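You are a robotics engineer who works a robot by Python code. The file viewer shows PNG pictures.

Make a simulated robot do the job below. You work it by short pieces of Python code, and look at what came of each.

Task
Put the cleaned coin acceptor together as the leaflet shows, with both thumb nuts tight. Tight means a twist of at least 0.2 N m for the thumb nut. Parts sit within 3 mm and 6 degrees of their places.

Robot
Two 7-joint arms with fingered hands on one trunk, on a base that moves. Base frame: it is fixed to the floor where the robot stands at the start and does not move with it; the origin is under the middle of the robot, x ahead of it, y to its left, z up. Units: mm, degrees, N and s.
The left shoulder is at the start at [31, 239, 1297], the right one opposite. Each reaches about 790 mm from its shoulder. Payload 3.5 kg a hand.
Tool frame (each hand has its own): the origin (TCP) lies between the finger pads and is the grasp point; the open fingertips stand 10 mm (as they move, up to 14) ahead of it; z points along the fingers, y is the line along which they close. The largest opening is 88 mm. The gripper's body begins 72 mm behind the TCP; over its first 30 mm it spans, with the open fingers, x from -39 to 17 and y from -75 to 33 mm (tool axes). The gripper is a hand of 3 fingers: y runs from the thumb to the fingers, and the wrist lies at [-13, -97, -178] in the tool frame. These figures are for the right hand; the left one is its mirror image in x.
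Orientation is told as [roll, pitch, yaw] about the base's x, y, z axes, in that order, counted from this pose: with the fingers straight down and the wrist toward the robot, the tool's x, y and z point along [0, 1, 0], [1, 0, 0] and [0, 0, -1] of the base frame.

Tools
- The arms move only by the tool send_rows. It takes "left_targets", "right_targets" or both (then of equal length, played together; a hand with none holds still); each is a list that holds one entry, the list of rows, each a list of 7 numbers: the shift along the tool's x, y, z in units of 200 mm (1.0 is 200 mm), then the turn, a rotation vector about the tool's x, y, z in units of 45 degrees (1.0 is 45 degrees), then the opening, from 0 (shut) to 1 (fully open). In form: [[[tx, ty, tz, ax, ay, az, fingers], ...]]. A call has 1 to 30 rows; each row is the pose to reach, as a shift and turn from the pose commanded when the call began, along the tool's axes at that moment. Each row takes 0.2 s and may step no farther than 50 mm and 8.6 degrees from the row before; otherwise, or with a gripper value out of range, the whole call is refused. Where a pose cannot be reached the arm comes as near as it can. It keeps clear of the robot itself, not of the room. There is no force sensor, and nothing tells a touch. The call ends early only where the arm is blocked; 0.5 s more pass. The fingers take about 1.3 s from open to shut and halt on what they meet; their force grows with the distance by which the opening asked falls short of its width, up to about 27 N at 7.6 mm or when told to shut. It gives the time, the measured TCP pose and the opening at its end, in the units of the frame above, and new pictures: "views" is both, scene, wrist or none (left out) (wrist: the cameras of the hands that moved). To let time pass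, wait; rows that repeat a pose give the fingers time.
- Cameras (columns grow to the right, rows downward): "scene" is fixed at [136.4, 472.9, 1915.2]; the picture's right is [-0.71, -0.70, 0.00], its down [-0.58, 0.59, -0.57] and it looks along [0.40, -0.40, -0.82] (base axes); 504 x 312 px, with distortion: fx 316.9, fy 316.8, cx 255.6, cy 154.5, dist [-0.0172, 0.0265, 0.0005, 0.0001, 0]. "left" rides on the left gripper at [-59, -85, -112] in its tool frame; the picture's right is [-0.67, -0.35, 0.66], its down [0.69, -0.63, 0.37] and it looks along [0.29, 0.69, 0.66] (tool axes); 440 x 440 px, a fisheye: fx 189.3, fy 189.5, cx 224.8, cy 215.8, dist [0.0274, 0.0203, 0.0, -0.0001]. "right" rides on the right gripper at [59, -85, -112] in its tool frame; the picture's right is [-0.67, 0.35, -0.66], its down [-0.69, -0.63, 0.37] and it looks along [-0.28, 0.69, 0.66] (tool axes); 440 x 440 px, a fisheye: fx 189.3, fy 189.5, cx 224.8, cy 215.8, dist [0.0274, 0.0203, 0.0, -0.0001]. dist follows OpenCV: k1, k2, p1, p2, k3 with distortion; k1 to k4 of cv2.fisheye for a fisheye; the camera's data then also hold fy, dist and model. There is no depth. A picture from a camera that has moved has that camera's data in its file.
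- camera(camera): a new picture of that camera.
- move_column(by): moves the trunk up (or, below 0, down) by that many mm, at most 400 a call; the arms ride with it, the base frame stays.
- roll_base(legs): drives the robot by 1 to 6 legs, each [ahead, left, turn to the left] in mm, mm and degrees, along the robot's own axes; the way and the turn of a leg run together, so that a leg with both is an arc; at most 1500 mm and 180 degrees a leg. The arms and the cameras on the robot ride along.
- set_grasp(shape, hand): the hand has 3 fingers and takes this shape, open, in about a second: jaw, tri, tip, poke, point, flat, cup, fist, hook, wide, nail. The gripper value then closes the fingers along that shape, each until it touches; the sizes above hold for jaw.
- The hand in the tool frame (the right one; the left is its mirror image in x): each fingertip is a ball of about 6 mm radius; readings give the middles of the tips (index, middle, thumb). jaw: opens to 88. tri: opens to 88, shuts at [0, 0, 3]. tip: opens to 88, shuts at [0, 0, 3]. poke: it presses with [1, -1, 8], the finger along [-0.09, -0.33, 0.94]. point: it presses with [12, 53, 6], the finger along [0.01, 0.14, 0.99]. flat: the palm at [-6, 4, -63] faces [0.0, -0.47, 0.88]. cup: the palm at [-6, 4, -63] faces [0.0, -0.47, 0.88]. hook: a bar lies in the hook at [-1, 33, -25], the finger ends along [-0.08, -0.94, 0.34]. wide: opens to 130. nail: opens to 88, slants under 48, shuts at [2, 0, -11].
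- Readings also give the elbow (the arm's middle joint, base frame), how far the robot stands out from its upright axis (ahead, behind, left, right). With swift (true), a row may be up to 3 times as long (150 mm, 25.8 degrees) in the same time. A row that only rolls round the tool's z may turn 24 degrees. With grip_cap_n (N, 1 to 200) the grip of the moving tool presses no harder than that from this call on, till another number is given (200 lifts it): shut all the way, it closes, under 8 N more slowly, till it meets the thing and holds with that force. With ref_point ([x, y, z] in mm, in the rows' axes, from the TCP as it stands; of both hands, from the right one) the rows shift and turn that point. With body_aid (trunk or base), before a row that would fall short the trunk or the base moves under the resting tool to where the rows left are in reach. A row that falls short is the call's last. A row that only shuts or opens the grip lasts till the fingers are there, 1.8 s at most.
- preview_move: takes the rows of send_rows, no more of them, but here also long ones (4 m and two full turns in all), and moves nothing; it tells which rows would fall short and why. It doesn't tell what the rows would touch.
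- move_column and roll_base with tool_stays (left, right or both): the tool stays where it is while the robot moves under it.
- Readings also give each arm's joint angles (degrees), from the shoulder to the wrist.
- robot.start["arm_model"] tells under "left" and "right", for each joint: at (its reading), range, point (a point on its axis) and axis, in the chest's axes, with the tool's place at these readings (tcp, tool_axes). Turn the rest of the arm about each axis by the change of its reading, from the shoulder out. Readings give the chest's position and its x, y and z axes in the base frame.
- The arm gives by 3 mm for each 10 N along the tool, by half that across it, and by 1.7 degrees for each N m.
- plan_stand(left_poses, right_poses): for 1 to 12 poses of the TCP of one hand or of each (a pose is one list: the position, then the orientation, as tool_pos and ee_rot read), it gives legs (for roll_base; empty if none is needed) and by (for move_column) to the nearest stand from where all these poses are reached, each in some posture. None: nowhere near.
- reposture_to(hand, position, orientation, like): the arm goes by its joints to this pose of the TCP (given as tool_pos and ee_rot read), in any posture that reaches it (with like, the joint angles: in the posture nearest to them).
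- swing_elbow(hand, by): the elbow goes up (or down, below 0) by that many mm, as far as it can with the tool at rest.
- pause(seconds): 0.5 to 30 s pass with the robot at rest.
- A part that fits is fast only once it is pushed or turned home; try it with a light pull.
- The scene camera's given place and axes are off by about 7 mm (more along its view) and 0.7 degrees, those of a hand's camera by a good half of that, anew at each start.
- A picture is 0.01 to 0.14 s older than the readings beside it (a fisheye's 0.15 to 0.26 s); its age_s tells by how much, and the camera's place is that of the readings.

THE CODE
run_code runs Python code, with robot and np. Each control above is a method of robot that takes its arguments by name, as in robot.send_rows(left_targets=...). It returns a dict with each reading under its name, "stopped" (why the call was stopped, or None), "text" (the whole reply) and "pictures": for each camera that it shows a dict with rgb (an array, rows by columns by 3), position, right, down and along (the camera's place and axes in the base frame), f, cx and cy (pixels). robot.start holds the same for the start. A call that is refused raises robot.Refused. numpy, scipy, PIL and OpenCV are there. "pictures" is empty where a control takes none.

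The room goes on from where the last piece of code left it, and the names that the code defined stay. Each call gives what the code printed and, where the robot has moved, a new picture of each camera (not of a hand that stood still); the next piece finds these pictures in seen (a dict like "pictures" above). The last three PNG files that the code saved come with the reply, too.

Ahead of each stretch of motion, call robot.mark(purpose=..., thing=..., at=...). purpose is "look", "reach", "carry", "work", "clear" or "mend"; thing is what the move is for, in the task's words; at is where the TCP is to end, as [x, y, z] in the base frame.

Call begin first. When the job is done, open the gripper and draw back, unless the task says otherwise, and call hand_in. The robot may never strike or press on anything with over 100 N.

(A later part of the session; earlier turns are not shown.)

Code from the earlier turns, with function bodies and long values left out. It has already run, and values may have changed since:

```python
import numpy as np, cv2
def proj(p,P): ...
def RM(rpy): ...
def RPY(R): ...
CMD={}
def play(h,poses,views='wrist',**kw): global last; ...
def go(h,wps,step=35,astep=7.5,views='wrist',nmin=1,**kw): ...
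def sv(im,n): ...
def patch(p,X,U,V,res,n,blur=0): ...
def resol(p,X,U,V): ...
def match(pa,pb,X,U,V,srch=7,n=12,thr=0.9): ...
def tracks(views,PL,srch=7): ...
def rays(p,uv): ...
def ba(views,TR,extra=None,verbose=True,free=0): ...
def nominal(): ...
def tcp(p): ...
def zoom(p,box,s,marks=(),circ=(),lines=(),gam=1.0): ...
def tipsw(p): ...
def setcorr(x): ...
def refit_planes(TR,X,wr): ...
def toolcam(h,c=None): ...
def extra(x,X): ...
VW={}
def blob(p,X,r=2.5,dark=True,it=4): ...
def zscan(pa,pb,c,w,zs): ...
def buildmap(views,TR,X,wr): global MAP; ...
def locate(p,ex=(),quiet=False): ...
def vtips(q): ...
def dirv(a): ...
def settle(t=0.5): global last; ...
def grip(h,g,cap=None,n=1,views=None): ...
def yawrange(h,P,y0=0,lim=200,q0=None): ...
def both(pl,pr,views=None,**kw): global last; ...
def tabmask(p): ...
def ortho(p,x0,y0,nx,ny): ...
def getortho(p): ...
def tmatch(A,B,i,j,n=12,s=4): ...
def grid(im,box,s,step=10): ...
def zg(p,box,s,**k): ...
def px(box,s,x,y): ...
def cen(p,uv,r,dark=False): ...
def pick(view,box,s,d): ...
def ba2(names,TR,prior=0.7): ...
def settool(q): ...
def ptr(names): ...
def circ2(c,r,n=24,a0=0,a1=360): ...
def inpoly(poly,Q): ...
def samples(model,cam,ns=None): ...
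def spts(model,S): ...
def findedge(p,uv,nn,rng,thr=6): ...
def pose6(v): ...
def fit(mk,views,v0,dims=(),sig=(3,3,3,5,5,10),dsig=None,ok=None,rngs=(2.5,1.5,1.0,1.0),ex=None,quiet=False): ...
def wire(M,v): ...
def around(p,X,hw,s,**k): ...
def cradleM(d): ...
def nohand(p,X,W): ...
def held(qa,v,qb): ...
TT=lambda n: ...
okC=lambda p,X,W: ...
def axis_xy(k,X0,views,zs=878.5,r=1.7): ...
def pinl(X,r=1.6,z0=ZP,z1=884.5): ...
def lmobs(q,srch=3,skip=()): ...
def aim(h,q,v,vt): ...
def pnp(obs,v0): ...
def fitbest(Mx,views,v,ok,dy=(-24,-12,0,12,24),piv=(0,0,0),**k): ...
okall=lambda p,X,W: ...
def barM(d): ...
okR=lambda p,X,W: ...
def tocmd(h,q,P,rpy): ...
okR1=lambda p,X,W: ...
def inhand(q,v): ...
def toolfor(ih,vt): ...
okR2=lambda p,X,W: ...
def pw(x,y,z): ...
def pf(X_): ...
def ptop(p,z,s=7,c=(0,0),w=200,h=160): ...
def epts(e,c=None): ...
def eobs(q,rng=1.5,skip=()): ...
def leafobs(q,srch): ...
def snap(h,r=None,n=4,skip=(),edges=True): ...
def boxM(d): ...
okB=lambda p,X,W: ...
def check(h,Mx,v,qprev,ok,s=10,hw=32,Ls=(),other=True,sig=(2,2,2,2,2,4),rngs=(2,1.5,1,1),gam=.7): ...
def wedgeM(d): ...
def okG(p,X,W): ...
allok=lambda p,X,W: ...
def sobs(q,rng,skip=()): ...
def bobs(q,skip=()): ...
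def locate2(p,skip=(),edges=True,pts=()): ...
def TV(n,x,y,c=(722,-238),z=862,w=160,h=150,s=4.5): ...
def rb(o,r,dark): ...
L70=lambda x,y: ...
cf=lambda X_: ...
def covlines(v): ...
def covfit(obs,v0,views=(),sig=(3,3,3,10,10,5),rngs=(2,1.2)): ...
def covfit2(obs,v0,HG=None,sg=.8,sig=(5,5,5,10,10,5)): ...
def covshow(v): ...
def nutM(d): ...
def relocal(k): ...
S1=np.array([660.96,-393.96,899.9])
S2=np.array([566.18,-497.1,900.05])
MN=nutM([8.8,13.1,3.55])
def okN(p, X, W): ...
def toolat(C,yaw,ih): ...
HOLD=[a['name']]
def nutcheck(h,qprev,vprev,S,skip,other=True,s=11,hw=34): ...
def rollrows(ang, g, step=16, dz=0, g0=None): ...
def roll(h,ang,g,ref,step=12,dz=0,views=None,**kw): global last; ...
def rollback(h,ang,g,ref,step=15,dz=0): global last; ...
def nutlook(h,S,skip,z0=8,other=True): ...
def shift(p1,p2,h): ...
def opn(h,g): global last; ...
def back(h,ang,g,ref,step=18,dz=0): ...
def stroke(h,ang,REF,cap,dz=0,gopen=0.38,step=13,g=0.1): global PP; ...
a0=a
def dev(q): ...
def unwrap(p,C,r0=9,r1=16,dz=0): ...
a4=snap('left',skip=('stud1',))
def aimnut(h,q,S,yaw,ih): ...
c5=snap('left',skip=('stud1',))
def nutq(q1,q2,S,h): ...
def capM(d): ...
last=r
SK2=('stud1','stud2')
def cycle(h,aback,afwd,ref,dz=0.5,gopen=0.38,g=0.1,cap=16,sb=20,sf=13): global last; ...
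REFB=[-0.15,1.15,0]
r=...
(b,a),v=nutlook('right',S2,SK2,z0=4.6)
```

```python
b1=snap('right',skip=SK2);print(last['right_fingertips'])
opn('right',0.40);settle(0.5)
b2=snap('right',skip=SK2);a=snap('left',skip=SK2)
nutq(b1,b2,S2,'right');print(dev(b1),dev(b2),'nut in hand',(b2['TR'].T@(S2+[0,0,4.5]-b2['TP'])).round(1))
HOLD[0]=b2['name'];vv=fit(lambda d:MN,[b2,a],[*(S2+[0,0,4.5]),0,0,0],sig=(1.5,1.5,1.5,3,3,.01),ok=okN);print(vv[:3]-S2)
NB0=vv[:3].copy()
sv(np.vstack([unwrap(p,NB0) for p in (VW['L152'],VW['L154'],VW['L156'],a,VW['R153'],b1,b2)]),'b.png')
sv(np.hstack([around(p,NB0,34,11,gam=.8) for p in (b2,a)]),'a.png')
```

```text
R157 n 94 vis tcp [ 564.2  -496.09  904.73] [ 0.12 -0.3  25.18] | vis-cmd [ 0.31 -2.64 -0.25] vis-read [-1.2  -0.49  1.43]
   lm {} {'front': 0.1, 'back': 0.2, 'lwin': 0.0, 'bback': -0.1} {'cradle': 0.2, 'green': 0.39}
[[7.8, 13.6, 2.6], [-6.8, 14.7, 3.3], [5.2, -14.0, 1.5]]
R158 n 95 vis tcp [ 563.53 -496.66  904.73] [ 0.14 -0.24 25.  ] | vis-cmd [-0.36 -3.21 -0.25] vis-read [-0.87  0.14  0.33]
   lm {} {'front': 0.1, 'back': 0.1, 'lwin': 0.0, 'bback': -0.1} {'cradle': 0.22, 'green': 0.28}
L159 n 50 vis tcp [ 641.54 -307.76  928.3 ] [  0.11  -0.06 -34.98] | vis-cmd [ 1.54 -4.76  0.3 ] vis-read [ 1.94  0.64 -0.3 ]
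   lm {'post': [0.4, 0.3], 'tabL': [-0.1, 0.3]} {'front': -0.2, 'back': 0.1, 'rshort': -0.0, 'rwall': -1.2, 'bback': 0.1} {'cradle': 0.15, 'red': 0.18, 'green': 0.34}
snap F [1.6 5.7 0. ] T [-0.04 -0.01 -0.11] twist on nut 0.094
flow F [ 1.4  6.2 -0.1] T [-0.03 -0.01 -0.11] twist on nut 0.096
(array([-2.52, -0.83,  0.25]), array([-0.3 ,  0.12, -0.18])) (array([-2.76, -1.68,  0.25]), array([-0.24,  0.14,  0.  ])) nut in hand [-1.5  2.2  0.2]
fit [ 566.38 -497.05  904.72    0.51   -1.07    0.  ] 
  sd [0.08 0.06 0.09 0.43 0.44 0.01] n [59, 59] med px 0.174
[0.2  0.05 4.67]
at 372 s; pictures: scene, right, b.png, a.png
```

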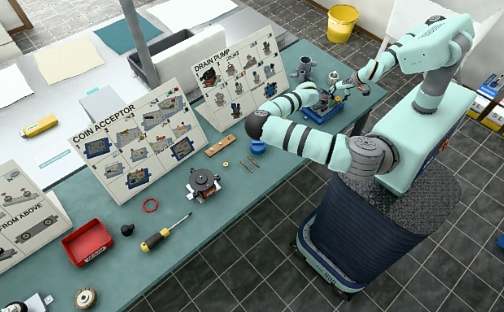

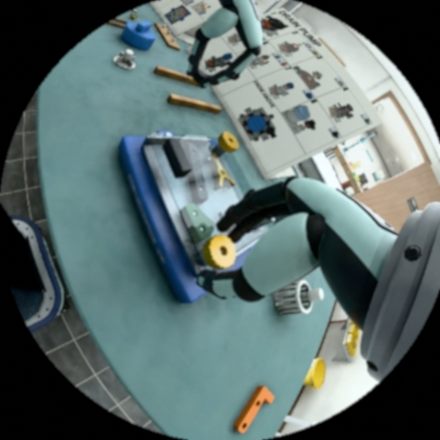

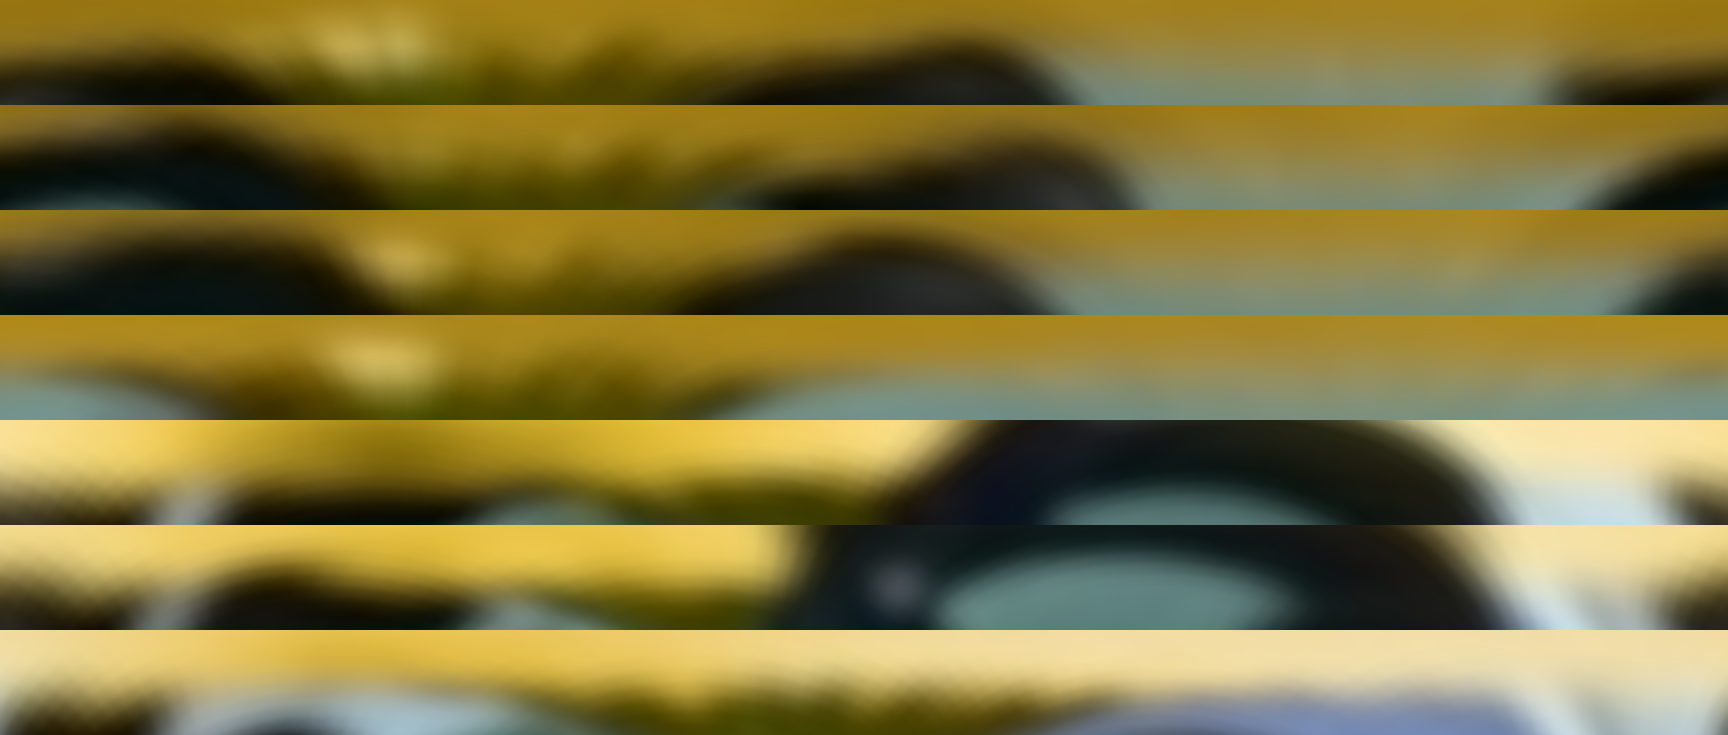

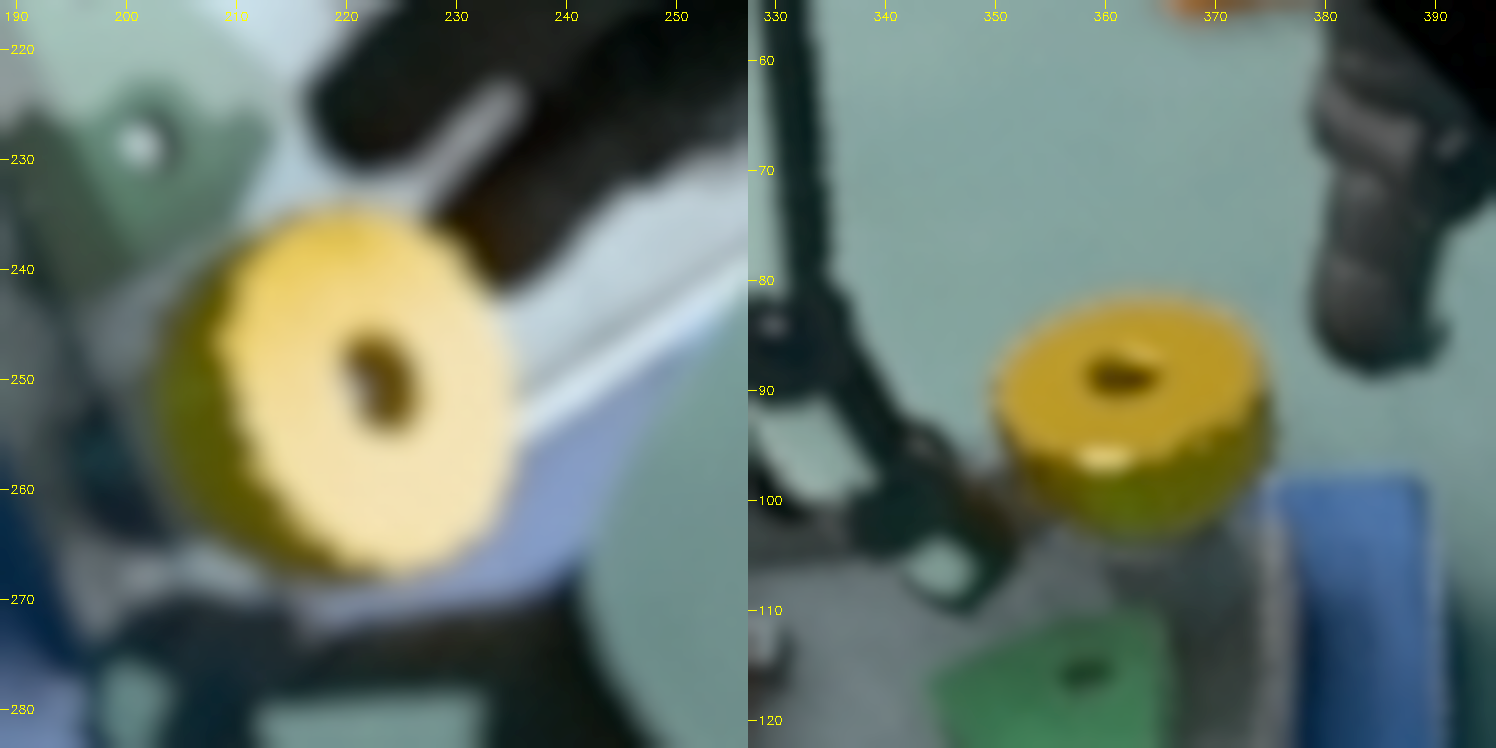

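```python
NBc=np.array([566.3,-497.1,904.7])
Pn,Rn=aimnut('right',b2,NBc,45,[0.8,2.2,-0.5])
r=go('right',[(Pn,Rn,0.38)],views=None)
grip('right',0.0,cap=200);settle(0.5)
d1=snap('right',skip=SK2);e1=snap('left',skip=SK2);print(last['right_fingertips'],last['right_finger_gap'])
n=d1['TR'].T@(NBc-d1['TP']);print('nut in hand',n)
r=roll('right',22,0.0,[n[0],n[1],0],step=6);print(last['right_fingertips']);settle(0.5)
d2=snap('right',skip=SK2);e2=snap('left',skip=SK2);print(last['right_fingertips'],last['right_finger_gap'],last['right_ee_rot'])
for q in (b2,d1,d2): print(dev(q),'nut in hand',(q['TR'].T@(NBc-q['TP'])).round(1))
sv(np.hstack([cv2.resize(p['rgb'][205:305,170:270],None,fx=8,fy=8,interpolation=cv2.INTER_CUBIC) for p in (d1,d2)]),'a.png')
sv(np.vstack([unwrap(p,NBc) for p in (a,e1,e2)]),'b.png')
```

```text
right t 373.2 pos [ 566.1 -499.1  905. ] err [ 0.43 -3.09  0.55] rot [0.1, -0.1, 45.1] gap 34.5 q [72.1, 81.4, -90.9, 133.8, 55.6, -39.2, 53.9]  
right t 375.5 pos [ 566.6 -500.2  905.5] err [ 0.93 -4.19  1.05] rot [0.3, -0.1, 45.0] gap 17.9 q [72.0, 81.3, -90.8, 133.6, 55.6, -39.2, 54.0]  
   tips [[6.2, 17.1, 3.5], [-7.9, 14.0, 2.9], [0.3, -13.4, 2.0]]
R160 n 72 vis tcp [ 565.22 -499.58  903.65] [ 0.15 -0.29 44.72] | vis-cmd [-0.45 -3.56 -0.79] vis-read [-1.08  1.02 -1.85]
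   lm {} {'front': 0.3, 'lwin': -0.1, 'bback': -0.2} {}
L161 n 50 vis tcp [ 641.42 -308.38  928.54] [  0.14  -0.01 -35.  ] | vis-cmd [ 1.42 -5.38  0.54] vis-read [ 0.92  0.42 -0.46]
   lm {'post': [0.5, 0.5], 'tabL': [0.0, 0.2]} {'front': -0.1, 'back': 0.2, 'rwall': -1.2, 'bback': 0.1} {'cradle': 0.17, 'red': 0.15, 'green': 0.39}
[[8.1, 17.4, 2.6], [-7.9, 14.0, 2.9], [-0.1, -12.7, 2.3]] 16.5
nut in hand [ 1.    2.52 -1.03]
right t 377.3 pos [ 564.7 -497.7  905.6] err [-0.11 -2.27  1.15] rot [0.3, -0.1, 23.5] gap 15.6 q [65.4, 77.6, -83.8, 139.1, 48.0, -63.0, 89.9]  
[[7.9, 15.3, 2.8], [-5.8, 15.6, 2.6], [-5.5, -12.2, 0.9]]
R162 n 99 vis tcp [ 563.79 -498.2   904.02] [ 0.25 -0.18 23.41] | vis-cmd [-1.02 -2.77 -0.43] vis-read [ 0.29  1.2  -0.78]
   lm {} {'front': 0.1, 'back': 0.0, 'lwin': -0.0, 'bback': -0.1} {'cradle': 0.25, 'green': 0.36}
L163 n 50 vis tcp [ 641.49 -307.8   928.45] [  0.12  -0.04 -35.  ] | vis-cmd [ 1.49 -4.8   0.45] vis-read [ 0.59  1.   -0.25]
   lm {'post': [0.5, 0.2], 'tabL': [0.0, 0.2]} {'front': -0.1, 'back': 0.1, 'rshort': 0.1, 'rwall': -1.2, 'bback': 0.0} {'cradle': 0.08, 'red': 0.1, 'green': 0.25}
[[8.2, 16.0, 3.4], [-10.1, 12.1, 2.5], [-4.1, -11.7, 0.6]] 15.6 [0.3, 0.0, 23.5]
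(array([-2.76, -1.68,  0.25]), array([-0.24,  0.14,  0.  ])) nut in hand [-1.6  2.3  0. ]
(array([-2.2 , -2.84,  0.79]), array([-0.29,  0.15,  0.28])) nut in hand [ 1.   2.5 -1. ]
(array([-2.15, -2.02,  0.43]), array([-0.17,  0.25, -0.41])) nut in hand [ 0.   2.7 -0.7]
at 378 s; pictures: scene, right, a.png, b.png
```

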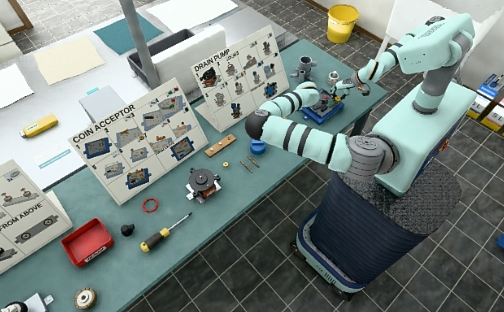

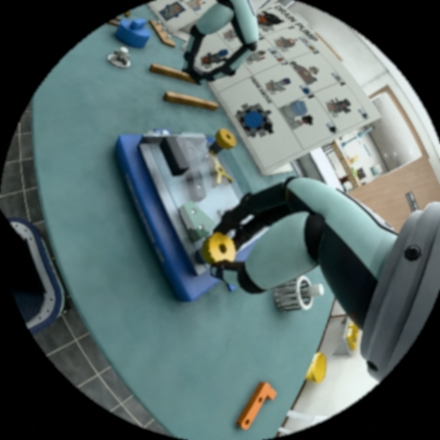

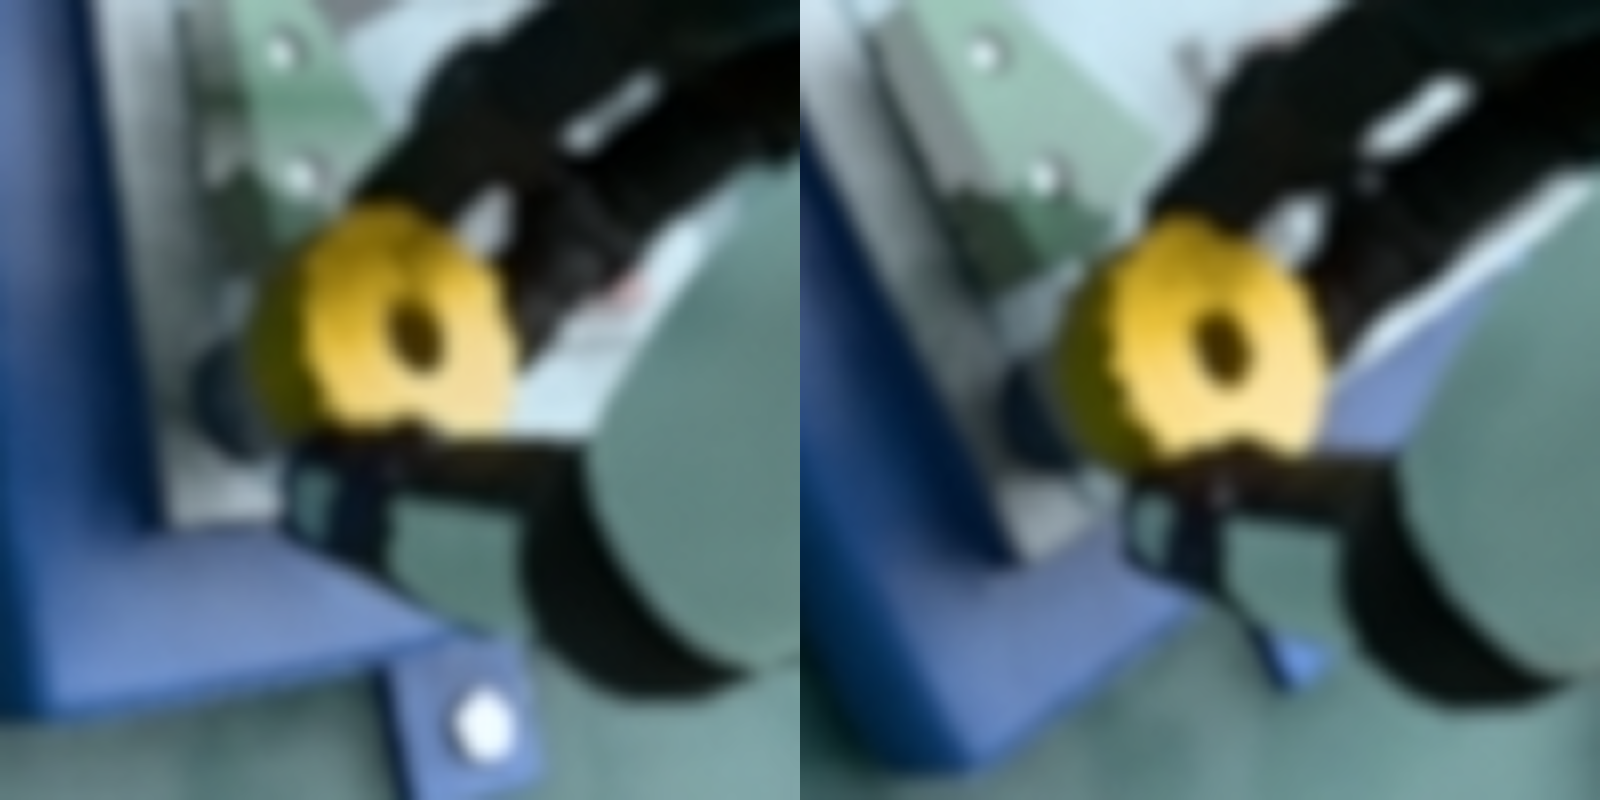

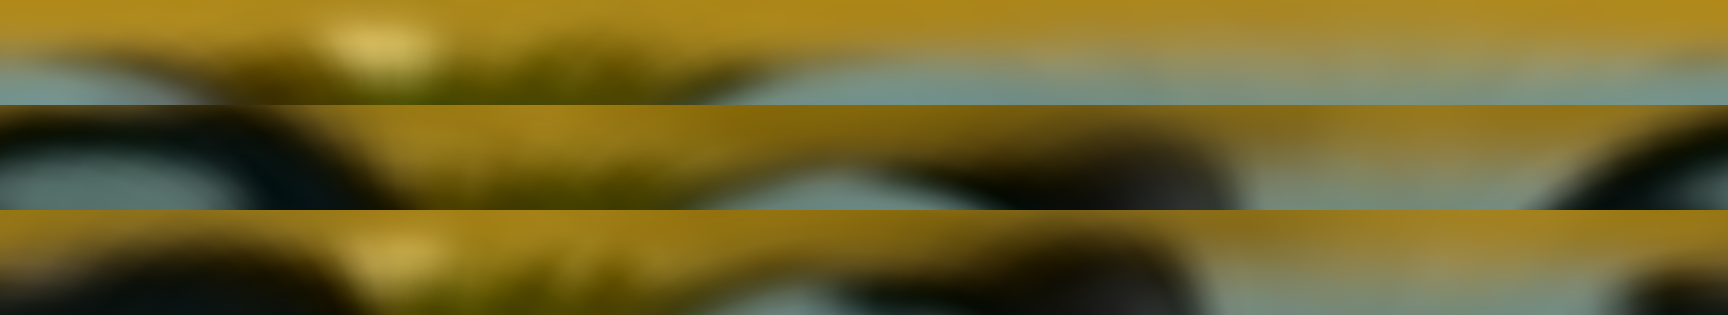

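```python
r=roll('right',8,0.0,[0,5,0],step=4);print(last['right_fingertips']);settle(0.5)
d3=snap('right',skip=SK2);e3=snap('left',skip=SK2);print(last['right_fingertips'],last['right_finger_gap'],last['right_ee_rot'])
for q in (b2,d1,d2,d3): print(dev(q),'nut in hand',(q['TR'].T@(NBc-q['TP'])).round(1))
sv(np.hstack([cv2.resize(p['rgb'][205:305,170:270],None,fx=8,fy=8,interpolation=cv2.INTER_CUBIC) for p in (d2,d3)]),'a.png')
```

```text
right t 379.0 pos [ 564.9 -500.8  904.5] err [ 0.32 -6.03  0.05] rot [0.0, -0.1, 15.2] gap 15.1 q [64.6, 74.9, -82.7, 140.4, 49.3, -73.9, 101.9]  
[[6.6, 16.2, 2.9], [-8.1, 11.0, 1.9], [-4.1, -11.7, 0.6]]
R164 n 115 vis tcp [ 564.26 -499.74  903.92] [-0.03 -0.16 15.12] | vis-cmd [-0.33 -4.97 -0.52] vis-read [-0.44  0.96 -0.68]
   lm {} {'front': 0.1, 'back': -0.1, 'lwin': -0.1, 'bback': -0.1} {'cradle': 0.18, 'green': 0.29}
L165 n 50 vis tcp [ 641.59 -308.84  928.66] [  0.12   0.05 -35.01] | vis-cmd [ 1.59 -5.84  0.66] vis-read [ 0.69  0.26 -0.14]
   lm {'post': [0.3, 0.7], 'tabL': [0.0, 0.3]} {'front': -0.3, 'back': 0.1, 'rshort': -0.2, 'rwall': -1.1, 'bback': 0.1} {'cradle': 0.21, 'red': 0.12, 'green': 0.27}
[[6.6, 16.2, 2.9], [-8.8, 11.9, 2.0], [-4.1, -11.7, 0.6]] 15.4 [0.0, -0.1, 15.2]
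(array([-2.76, -1.68,  0.25]), array([-0.24,  0.14,  0.  ])) nut in hand [-1.6  2.3  0. ]
(array([-2.2 , -2.84,  0.79]), array([-0.29,  0.15,  0.28])) nut in hand [ 1.   2.5 -1. ]
(array([-2.15, -2.02,  0.43]), array([-0.17,  0.25, -0.41])) nut in hand [ 0.   2.7 -0.7]
(array([-4.71, -1.6 ,  0.52]), array([-0.16, -0.03, -0.12])) nut in hand [ 2.   2.7 -0.8]
at 379 s; pictures: scene, right, a.png
```

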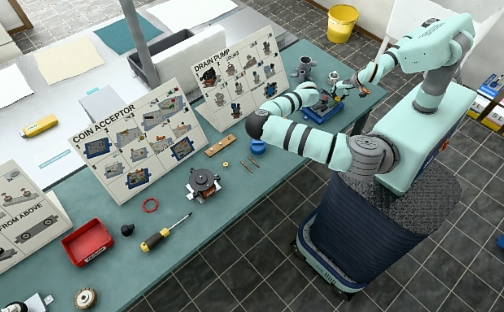

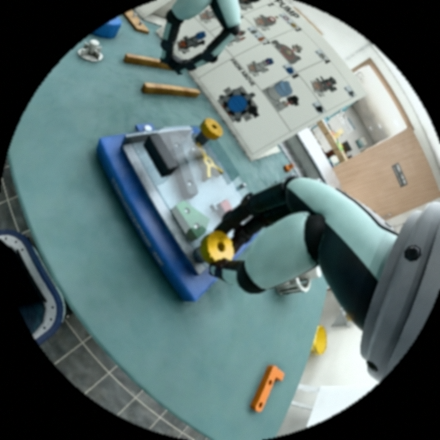

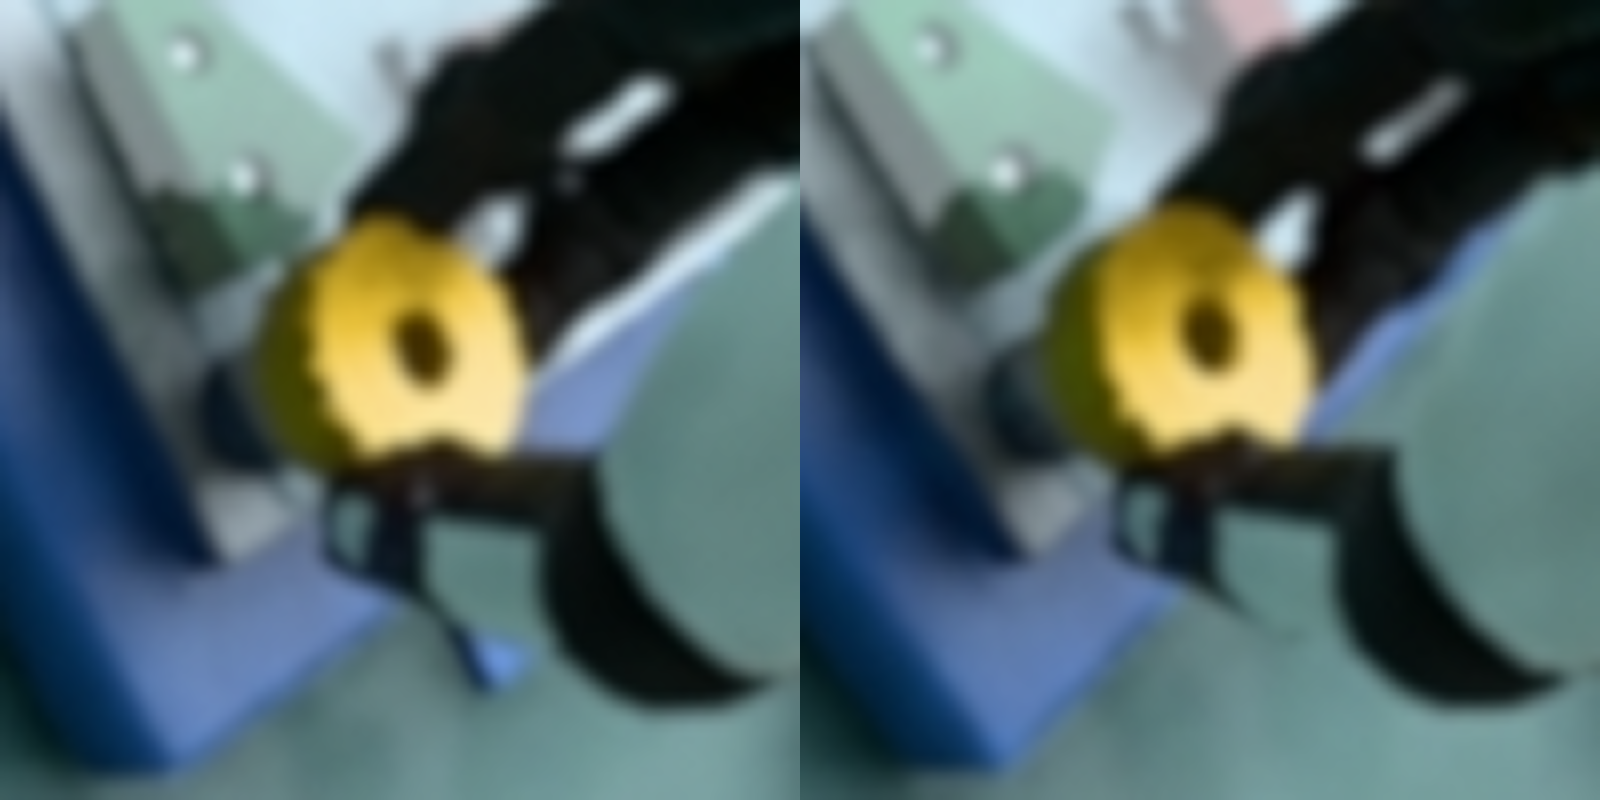

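```python
opn('right',0.40);settle(0.5)
d4=snap('right',skip=SK2);e4=snap('left',skip=SK2)
nutq(d3,d4,S2,'right');print(dev(d3),dev(d4),'nut in hand',(d4['TR'].T@(NBc-d4['TP'])).round(1))
sv(np.vstack([unwrap(p,NBc) for p in (a,e2,e3,e4,b2,d1,d2,d3,d4)]),'b.png')
```

```text
R166 n 113 vis tcp [ 563.77 -496.64  904.99] [ 0.1  -0.18 14.89] | vis-cmd [-0.81 -1.87  0.54] vis-read [-0.23  0.46 -0.21]
   lm {} {'front': 0.1, 'back': 0.0, 'lwin': -0.1, 'bback': -0.3} {'cradle': 0.25, 'green': 0.3}
L167 n 50 vis tcp [ 641.57 -307.65  928.26] [  0.11  -0.06 -34.98] | vis-cmd [ 1.57 -4.65  0.26] vis-read [ 1.27  1.15 -0.64]
   lm {'post': [0.4, 0.4], 'tabL': [-0.1, 0.3]} {'front': -0.2, 'back': 0.1, 'rshort': -0.1, 'rwall': -1.2, 'bback': 0.1} {'cradle': 0.1, 'red': 0.13, 'green': 0.35}
snap F [-20.7  -2.2   3.5] T [ 0.01 -0.08 -0.14] twist on nut 0.184
flow F [-17.4   0.1   6.6] T [ 0.03 -0.18  0.01] twist on nut 0.033
(array([-4.71, -1.6 ,  0.52]), array([-0.16, -0.03, -0.12])) (array([-1.6 , -1.27, -0.54]), array([-0.18,  0.1 ,  0.11])) nut in hand [-1.1  2.3  0.3]
at 382 s; pictures: scene, right, b.png
```

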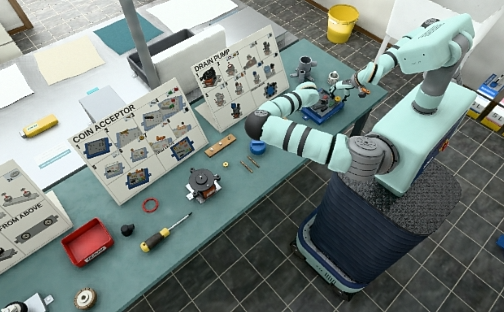

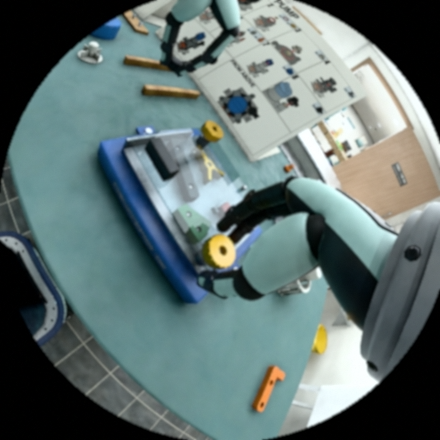

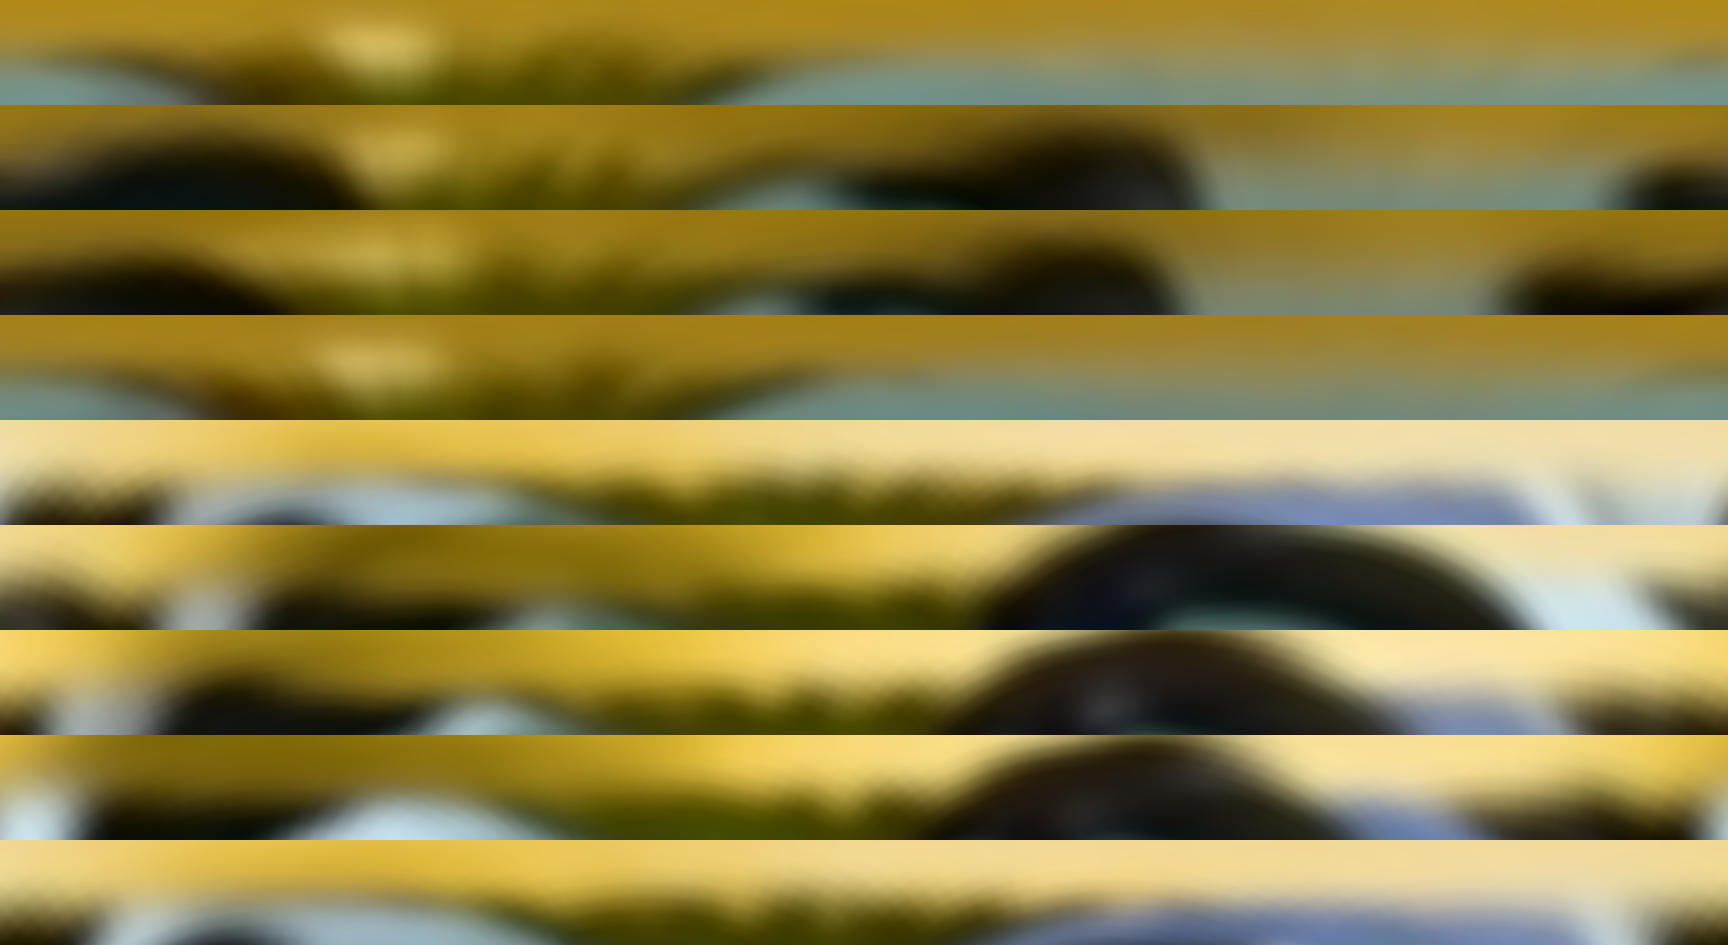

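```python
Pn,Rn=aimnut('right',d4,NBc,42,[-0.5,2.2,-0.8])
r=go('right',[(Pn,Rn,0.38)],views=None)
grip('right',0.0,cap=200)
n=np.array([-0.5,2.2,0]);Cc=Pn+Rn@n
wp=[]
for yaw,d in ((41,4),(38,8),(32,8),(26,8),(20,8),(15,8)):
    R_=RM([0,0,yaw]);wp.append((Cc-R_@(n+[0,d,0]),R_,0.0))
r=play('right',wp,views=None);print(last['right_fingertips']);settle(0.5)
d5=snap('right',skip=SK2);e5=snap('left',skip=SK2);print(last['right_fingertips'],last['right_finger_gap'],last['right_ee_rot'])
for q in (d4,d5): print(dev(q),'nut in hand',(q['TR'].T@(NBc-q['TP'])).round(1))
sv(np.hstack([cv2.resize(p['rgb'][205:305,170:270],None,fx=8,fy=8,interpolation=cv2.INTER_CUBIC) for p in (d3,d5)]),'a.png')
sv(np.vstack([unwrap(p,NBc) for p in (e4,e5,b2,d4,d5)]),'b.png')
```

```text
right t 383.0 pos [ 565.2 -498.   903.2] err [ 0.06 -1.67 -0.16] rot [0.1, -0.1, 42.1] gap 33.8 q [69.8, 80.5, -89.0, 134.2, 52.8, -42.4, 59.7]  
right t 384.5 pos [ 565.5 -498.2  903.2] err [ 0.36 -1.87 -0.16] rot [0.1, -0.1, 41.9] gap 17.3 q [69.7, 80.5, -89.0, 134.2, 52.8, -42.4, 59.8]  
   tips [[8.3, 16.2, 2.3], [-8.2, 13.3, 3.6], [-0.8, -13.8, 1.6]]
right t 386.2 pos [ 562.4 -498.2  904. ] err [ 5.27 -0.81  0.64] rot [0.2, -0.5, 15.5] gap 16.2 q [64.0, 75.7, -83.5, 141.4, 47.0, -73.3, 102.7]  
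[[7.5, 17.8, 4.0], [-7.1, 16.8, 4.6], [-5.0, -9.8, 0.9]]
R168 n 110 vis tcp [ 560.12 -500.79  902.92] [ 0.14 -0.52 15.16] | vis-cmd [ 2.99 -3.4  -0.44] vis-read [-1.58  1.51 -1.68]
   lm {} {'front': 0.1, 'back': 0.0, 'lwin': -0.0, 'bback': -0.1} {'cradle': 0.26, 'green': 0.31}
L169 n 51 vis tcp [ 642.39 -308.1   928.22] [  0.09   0.01 -34.99] | vis-cmd [ 2.39 -5.1   0.22] vis-read [0.39 0.4  1.02]
   lm {'post': [0.3, 0.5], 'tabL': [-0.0, 0.3]} {'front': -0.1, 'back': 0.2, 'rshort': -0.1, 'rwall': -1.2, 'bback': 0.1} {'cradle': 0.14, 'red': 0.16, 'green': 0.25}
[[12.4, 18.3, 4.0], [-8.2, 14.5, 2.6], [-4.2, -7.1, -0.5]] 14.5 [-0.1, -0.4, 15.2]
(array([-1.6 , -1.27, -0.54]), array([-0.18,  0.1 ,  0.11])) nut in hand [-1.1  2.3  0.3]
(array([-4.06,  2.  ,  0.44]), array([-0.52,  0.14, -0.16])) nut in hand [ 2.   6.9 -1.7]
at 387 s; pictures: scene, right, a.png, b.png
```

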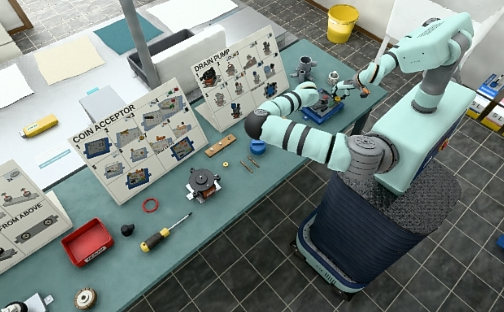

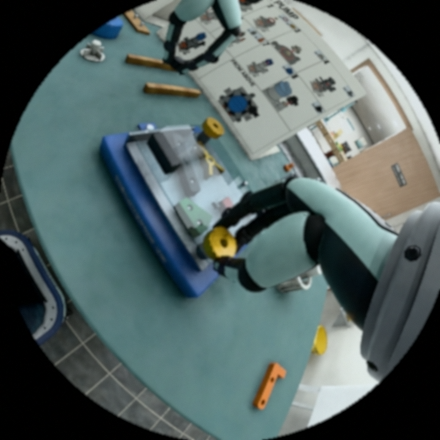

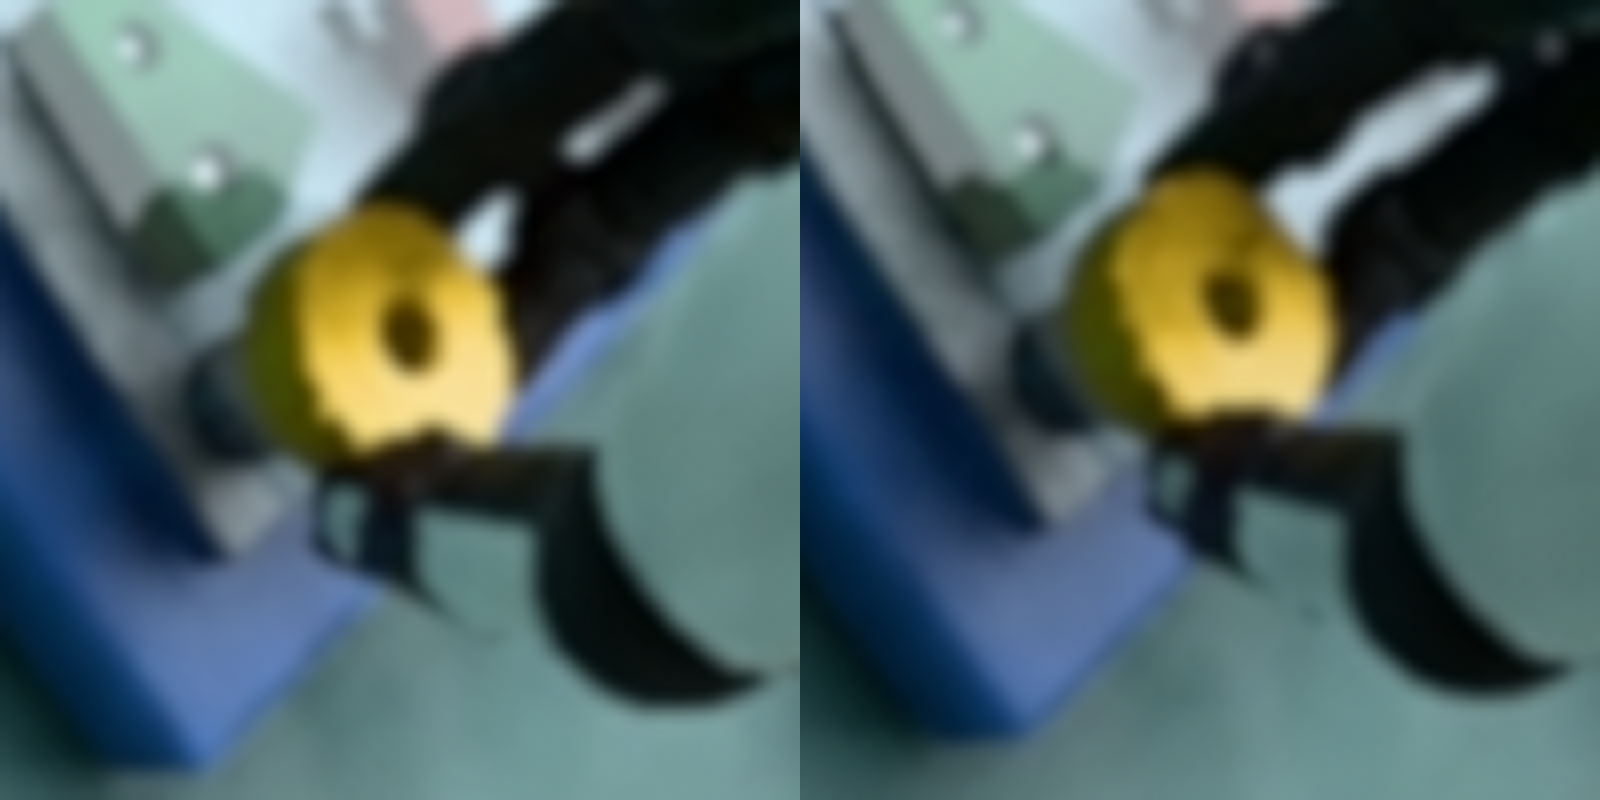

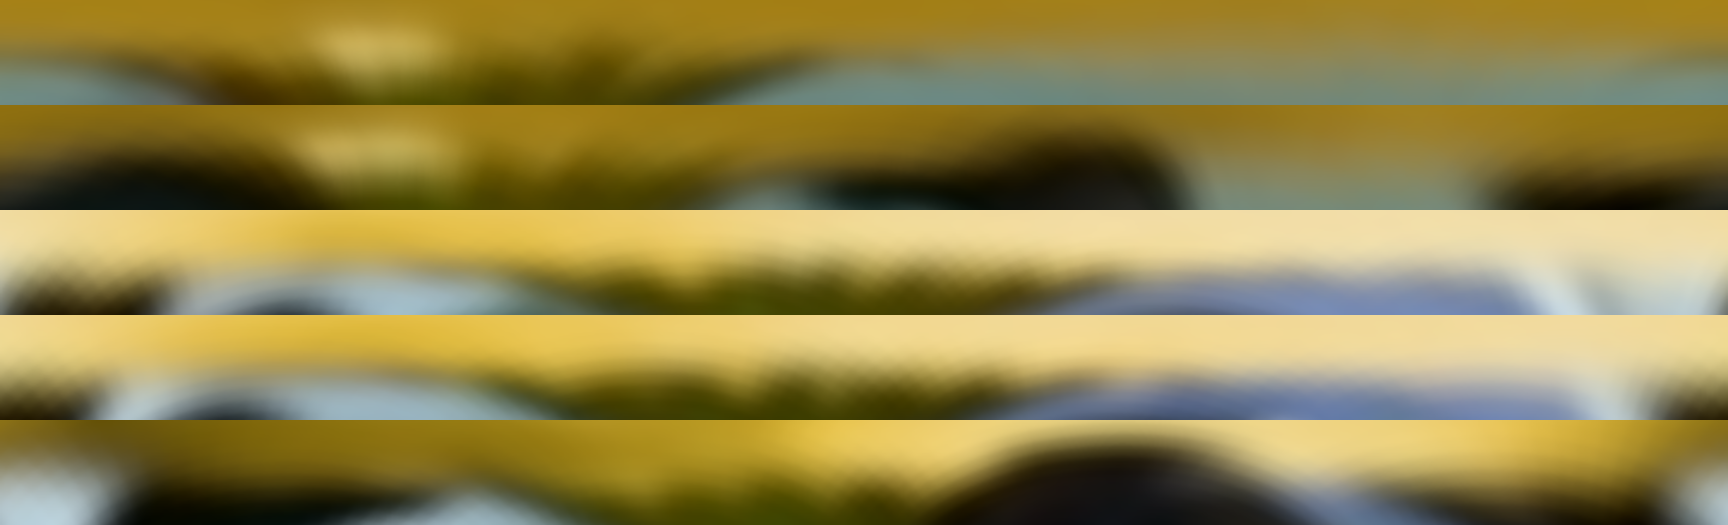

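```python
opn('right',0.50);settle(0.5)
d6=snap('right',skip=SK2);e6=snap('left',skip=SK2)
nutq(d5,d6,S2,'right');print(dev(d5),dev(d6),'nut in hand',(d6['TR'].T@(NBc-d6['TP'])).round(1),last['right_ee_rot'])
print('left hand moved',e5['TP']-e6['TP'],RPY(e5['TR'])-RPY(e6['TR']))
def phase(p,C,a0,a1,N=20):
    t=np.radians(np.arange(a0,a1,0.5));out=[]
    rr=np.arange(11.8,13.9,0.2);X=np.stack([C[0]+rr[:,None]*np.cos(t),C[1]+rr[:,None]*np.sin(t),np.full((len(rr),len(t)),C[2]-0.3)],-1)
    uv=proj(p,X.reshape(-1,3)).reshape(len(rr),len(t),2).astype(np.float32);g=cv2.remap(p['rgb'].astype(np.float32).sum(2),uv[...,0],uv[...,1],cv2.INTER_CUBIC).mean(0)
    g=g-np.polyval(np.polyfit(t,g,3),t);w=np.hanning(len(t))
    z={n_:(g*w*np.exp(1j*n_*t)).sum()/w.sum() for n_ in (16,18,20,24)}
    return {n_:(round(abs(v),1),round(np.degrees(np.angle(v))/n_%(360/n_),1)) for n_,v in z.items()}
def ownC(p,S):
    HOLD[0]=p['name'];return fit(lambda d:MN,[p],[*(S+[0,0,4.75]),0,0,0],sig=(1.5,1.5,.01,.01,.01,.01),ok=okN,quiet=True)[:3]
for p in (b2,d4,d6): print(p['name'],phase(p,ownC(p,S2),125,215))
for p in (VW['L113'],VW['L115'],VW['L117'],VW['L119'],a0): print(p['name'],phase(p,ownC(p,S1),200,285))
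print(phase(a4,ownC(a4,S1),178,262),phase(c5,ownC(c5,S1),145,230))
sv(np.vstack([unwrap(p,ownC(p,S2)) for p in (b2,d4,d6)]+[unwrap(p,ownC(p,S1)) for p in (a0,a4,c5)]),'b.png')
```

```text
R170 n 111 vis tcp [ 556.38 -499.57  903.74] [ 0.07 -0.31 14.92] | vis-cmd [-0.75 -2.18  0.38] vis-read [-1.22  0.33 -0.26]
   lm {} {'front': 0.1, 'back': -0.1, 'lwin': 0.0, 'bback': -0.1} {'cradle': 0.21, 'green': 0.31}
L171 n 50 vis tcp [ 641.54 -307.62  928.25] [  0.12  -0.06 -34.98] | vis-cmd [ 1.54 -4.62  0.25] vis-read [0.84 0.38 0.05]
   lm {'post': [0.4, 0.4], 'tabL': [-0.0, 0.3]} {'front': -0.1, 'back': 0.1, 'rshort': -0.0, 'rwall': -1.1, 'bback': 0.1} {'cradle': 0.11, 'red': 0.13, 'green': 0.32}
snap F [-14.3  21.9   2.7] T [-0.12  0.04 -0.14] twist on nut 0.283
flow F [-12.3  18.6   1. ] T [-0.06  0.02  0.03] twist on nut 0.091
(array([-4.06,  2.  ,  0.44]), array([-0.52,  0.14, -0.16])) (array([-1.91, -1.29, -0.38]), array([-0.31,  0.07,  0.08])) nut in hand [-0.2 10.2 -0.9] [0.1, -0.2, 15.2]
left hand moved [ 0.85 -0.48 -0.03] [-0.03  0.07 -0.01]
R158 {16: (np.float64(5.6), np.float64(5.5)), 18: (np.float64(8.8), np.float64(3.8)), 20: (np.float64(8.6), np.float64(2.6)), 24: (np.float64(5.2), np.float64(2.1))}
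R166 {16: (np.float64(10.8), np.float64(18.5)), 18: (np.float64(10.6), np.float64(14.6)), 20: (np.float64(7.9), np.float64(11.7)), 24: (np.float64(3.1), np.float64(5.7))}
R170 {16: (np.float64(5.7), np.float64(15.5)), 18: (np.float64(7.8), np.float64(13.1)), 20: (np.float64(6.7), np.float64(11.0)), 24: (np.float64(0.6), np.float64(7.5))}
L113 {16: (np.float64(18.4), np.float64(20.2)), 18: (np.float64(20.8), np.float64(4.8)), 20: (np.float64(19.8), np.float64(10.6)), 24: (np.float64(11.7), np.float64(4.5))}
L115 {16: (np.float64(12.6), np.float64(0.9)), 18: (np.float64(12.1), np.float64(7.4)), 20: (np.float64(8.5), np.float64(12.7)), 24: (np.float64(1.8), np.float64(10.8))}
L117 {16: (np.float64(14.8), np.float64(6.7)), 18: (np.float64(16.4), np.float64(11.9)), 20: (np.float64(14.2), np.float64(16.4)), 24: (np.float64(3.5), np.float64(7.7))}
L119 {16: (np.float64(7.4), np.float64(4.5)), 18: (np.float64(9.6), np.float64(11.3)), 20: (np.float64(9.0), np.float64(16.6)), 24: (np.float64(3.4), np.float64(9.3))}
L121 {16: (np.float64(11.0), np.float64(10.8)), 18: (np.float64(14.5), np.float64(17.2)), 20: (np.float64(13.8), np.float64(3.7)), 24: (np.float64(3.5), np.float64(12.7))}
{16: (np.float64(12.4), np.float64(15.7)), 18: (np.float64(15.5), np.float64(17.5)), 20: (np.float64(15.5), np.float64(1.1)), 24: (np.float64(6.9), np.float64(6.2))} {16: (np.float64(17.1), np.float64(16.2)), 18: (np.float64(19.6), np.float64(14.8)), 20: (np.float64(18.4), np.float64(13.8)), 24: (np.float64(11.0), np.float64(12.2))}
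at 389 s; pictures: scene, right, b.png
```

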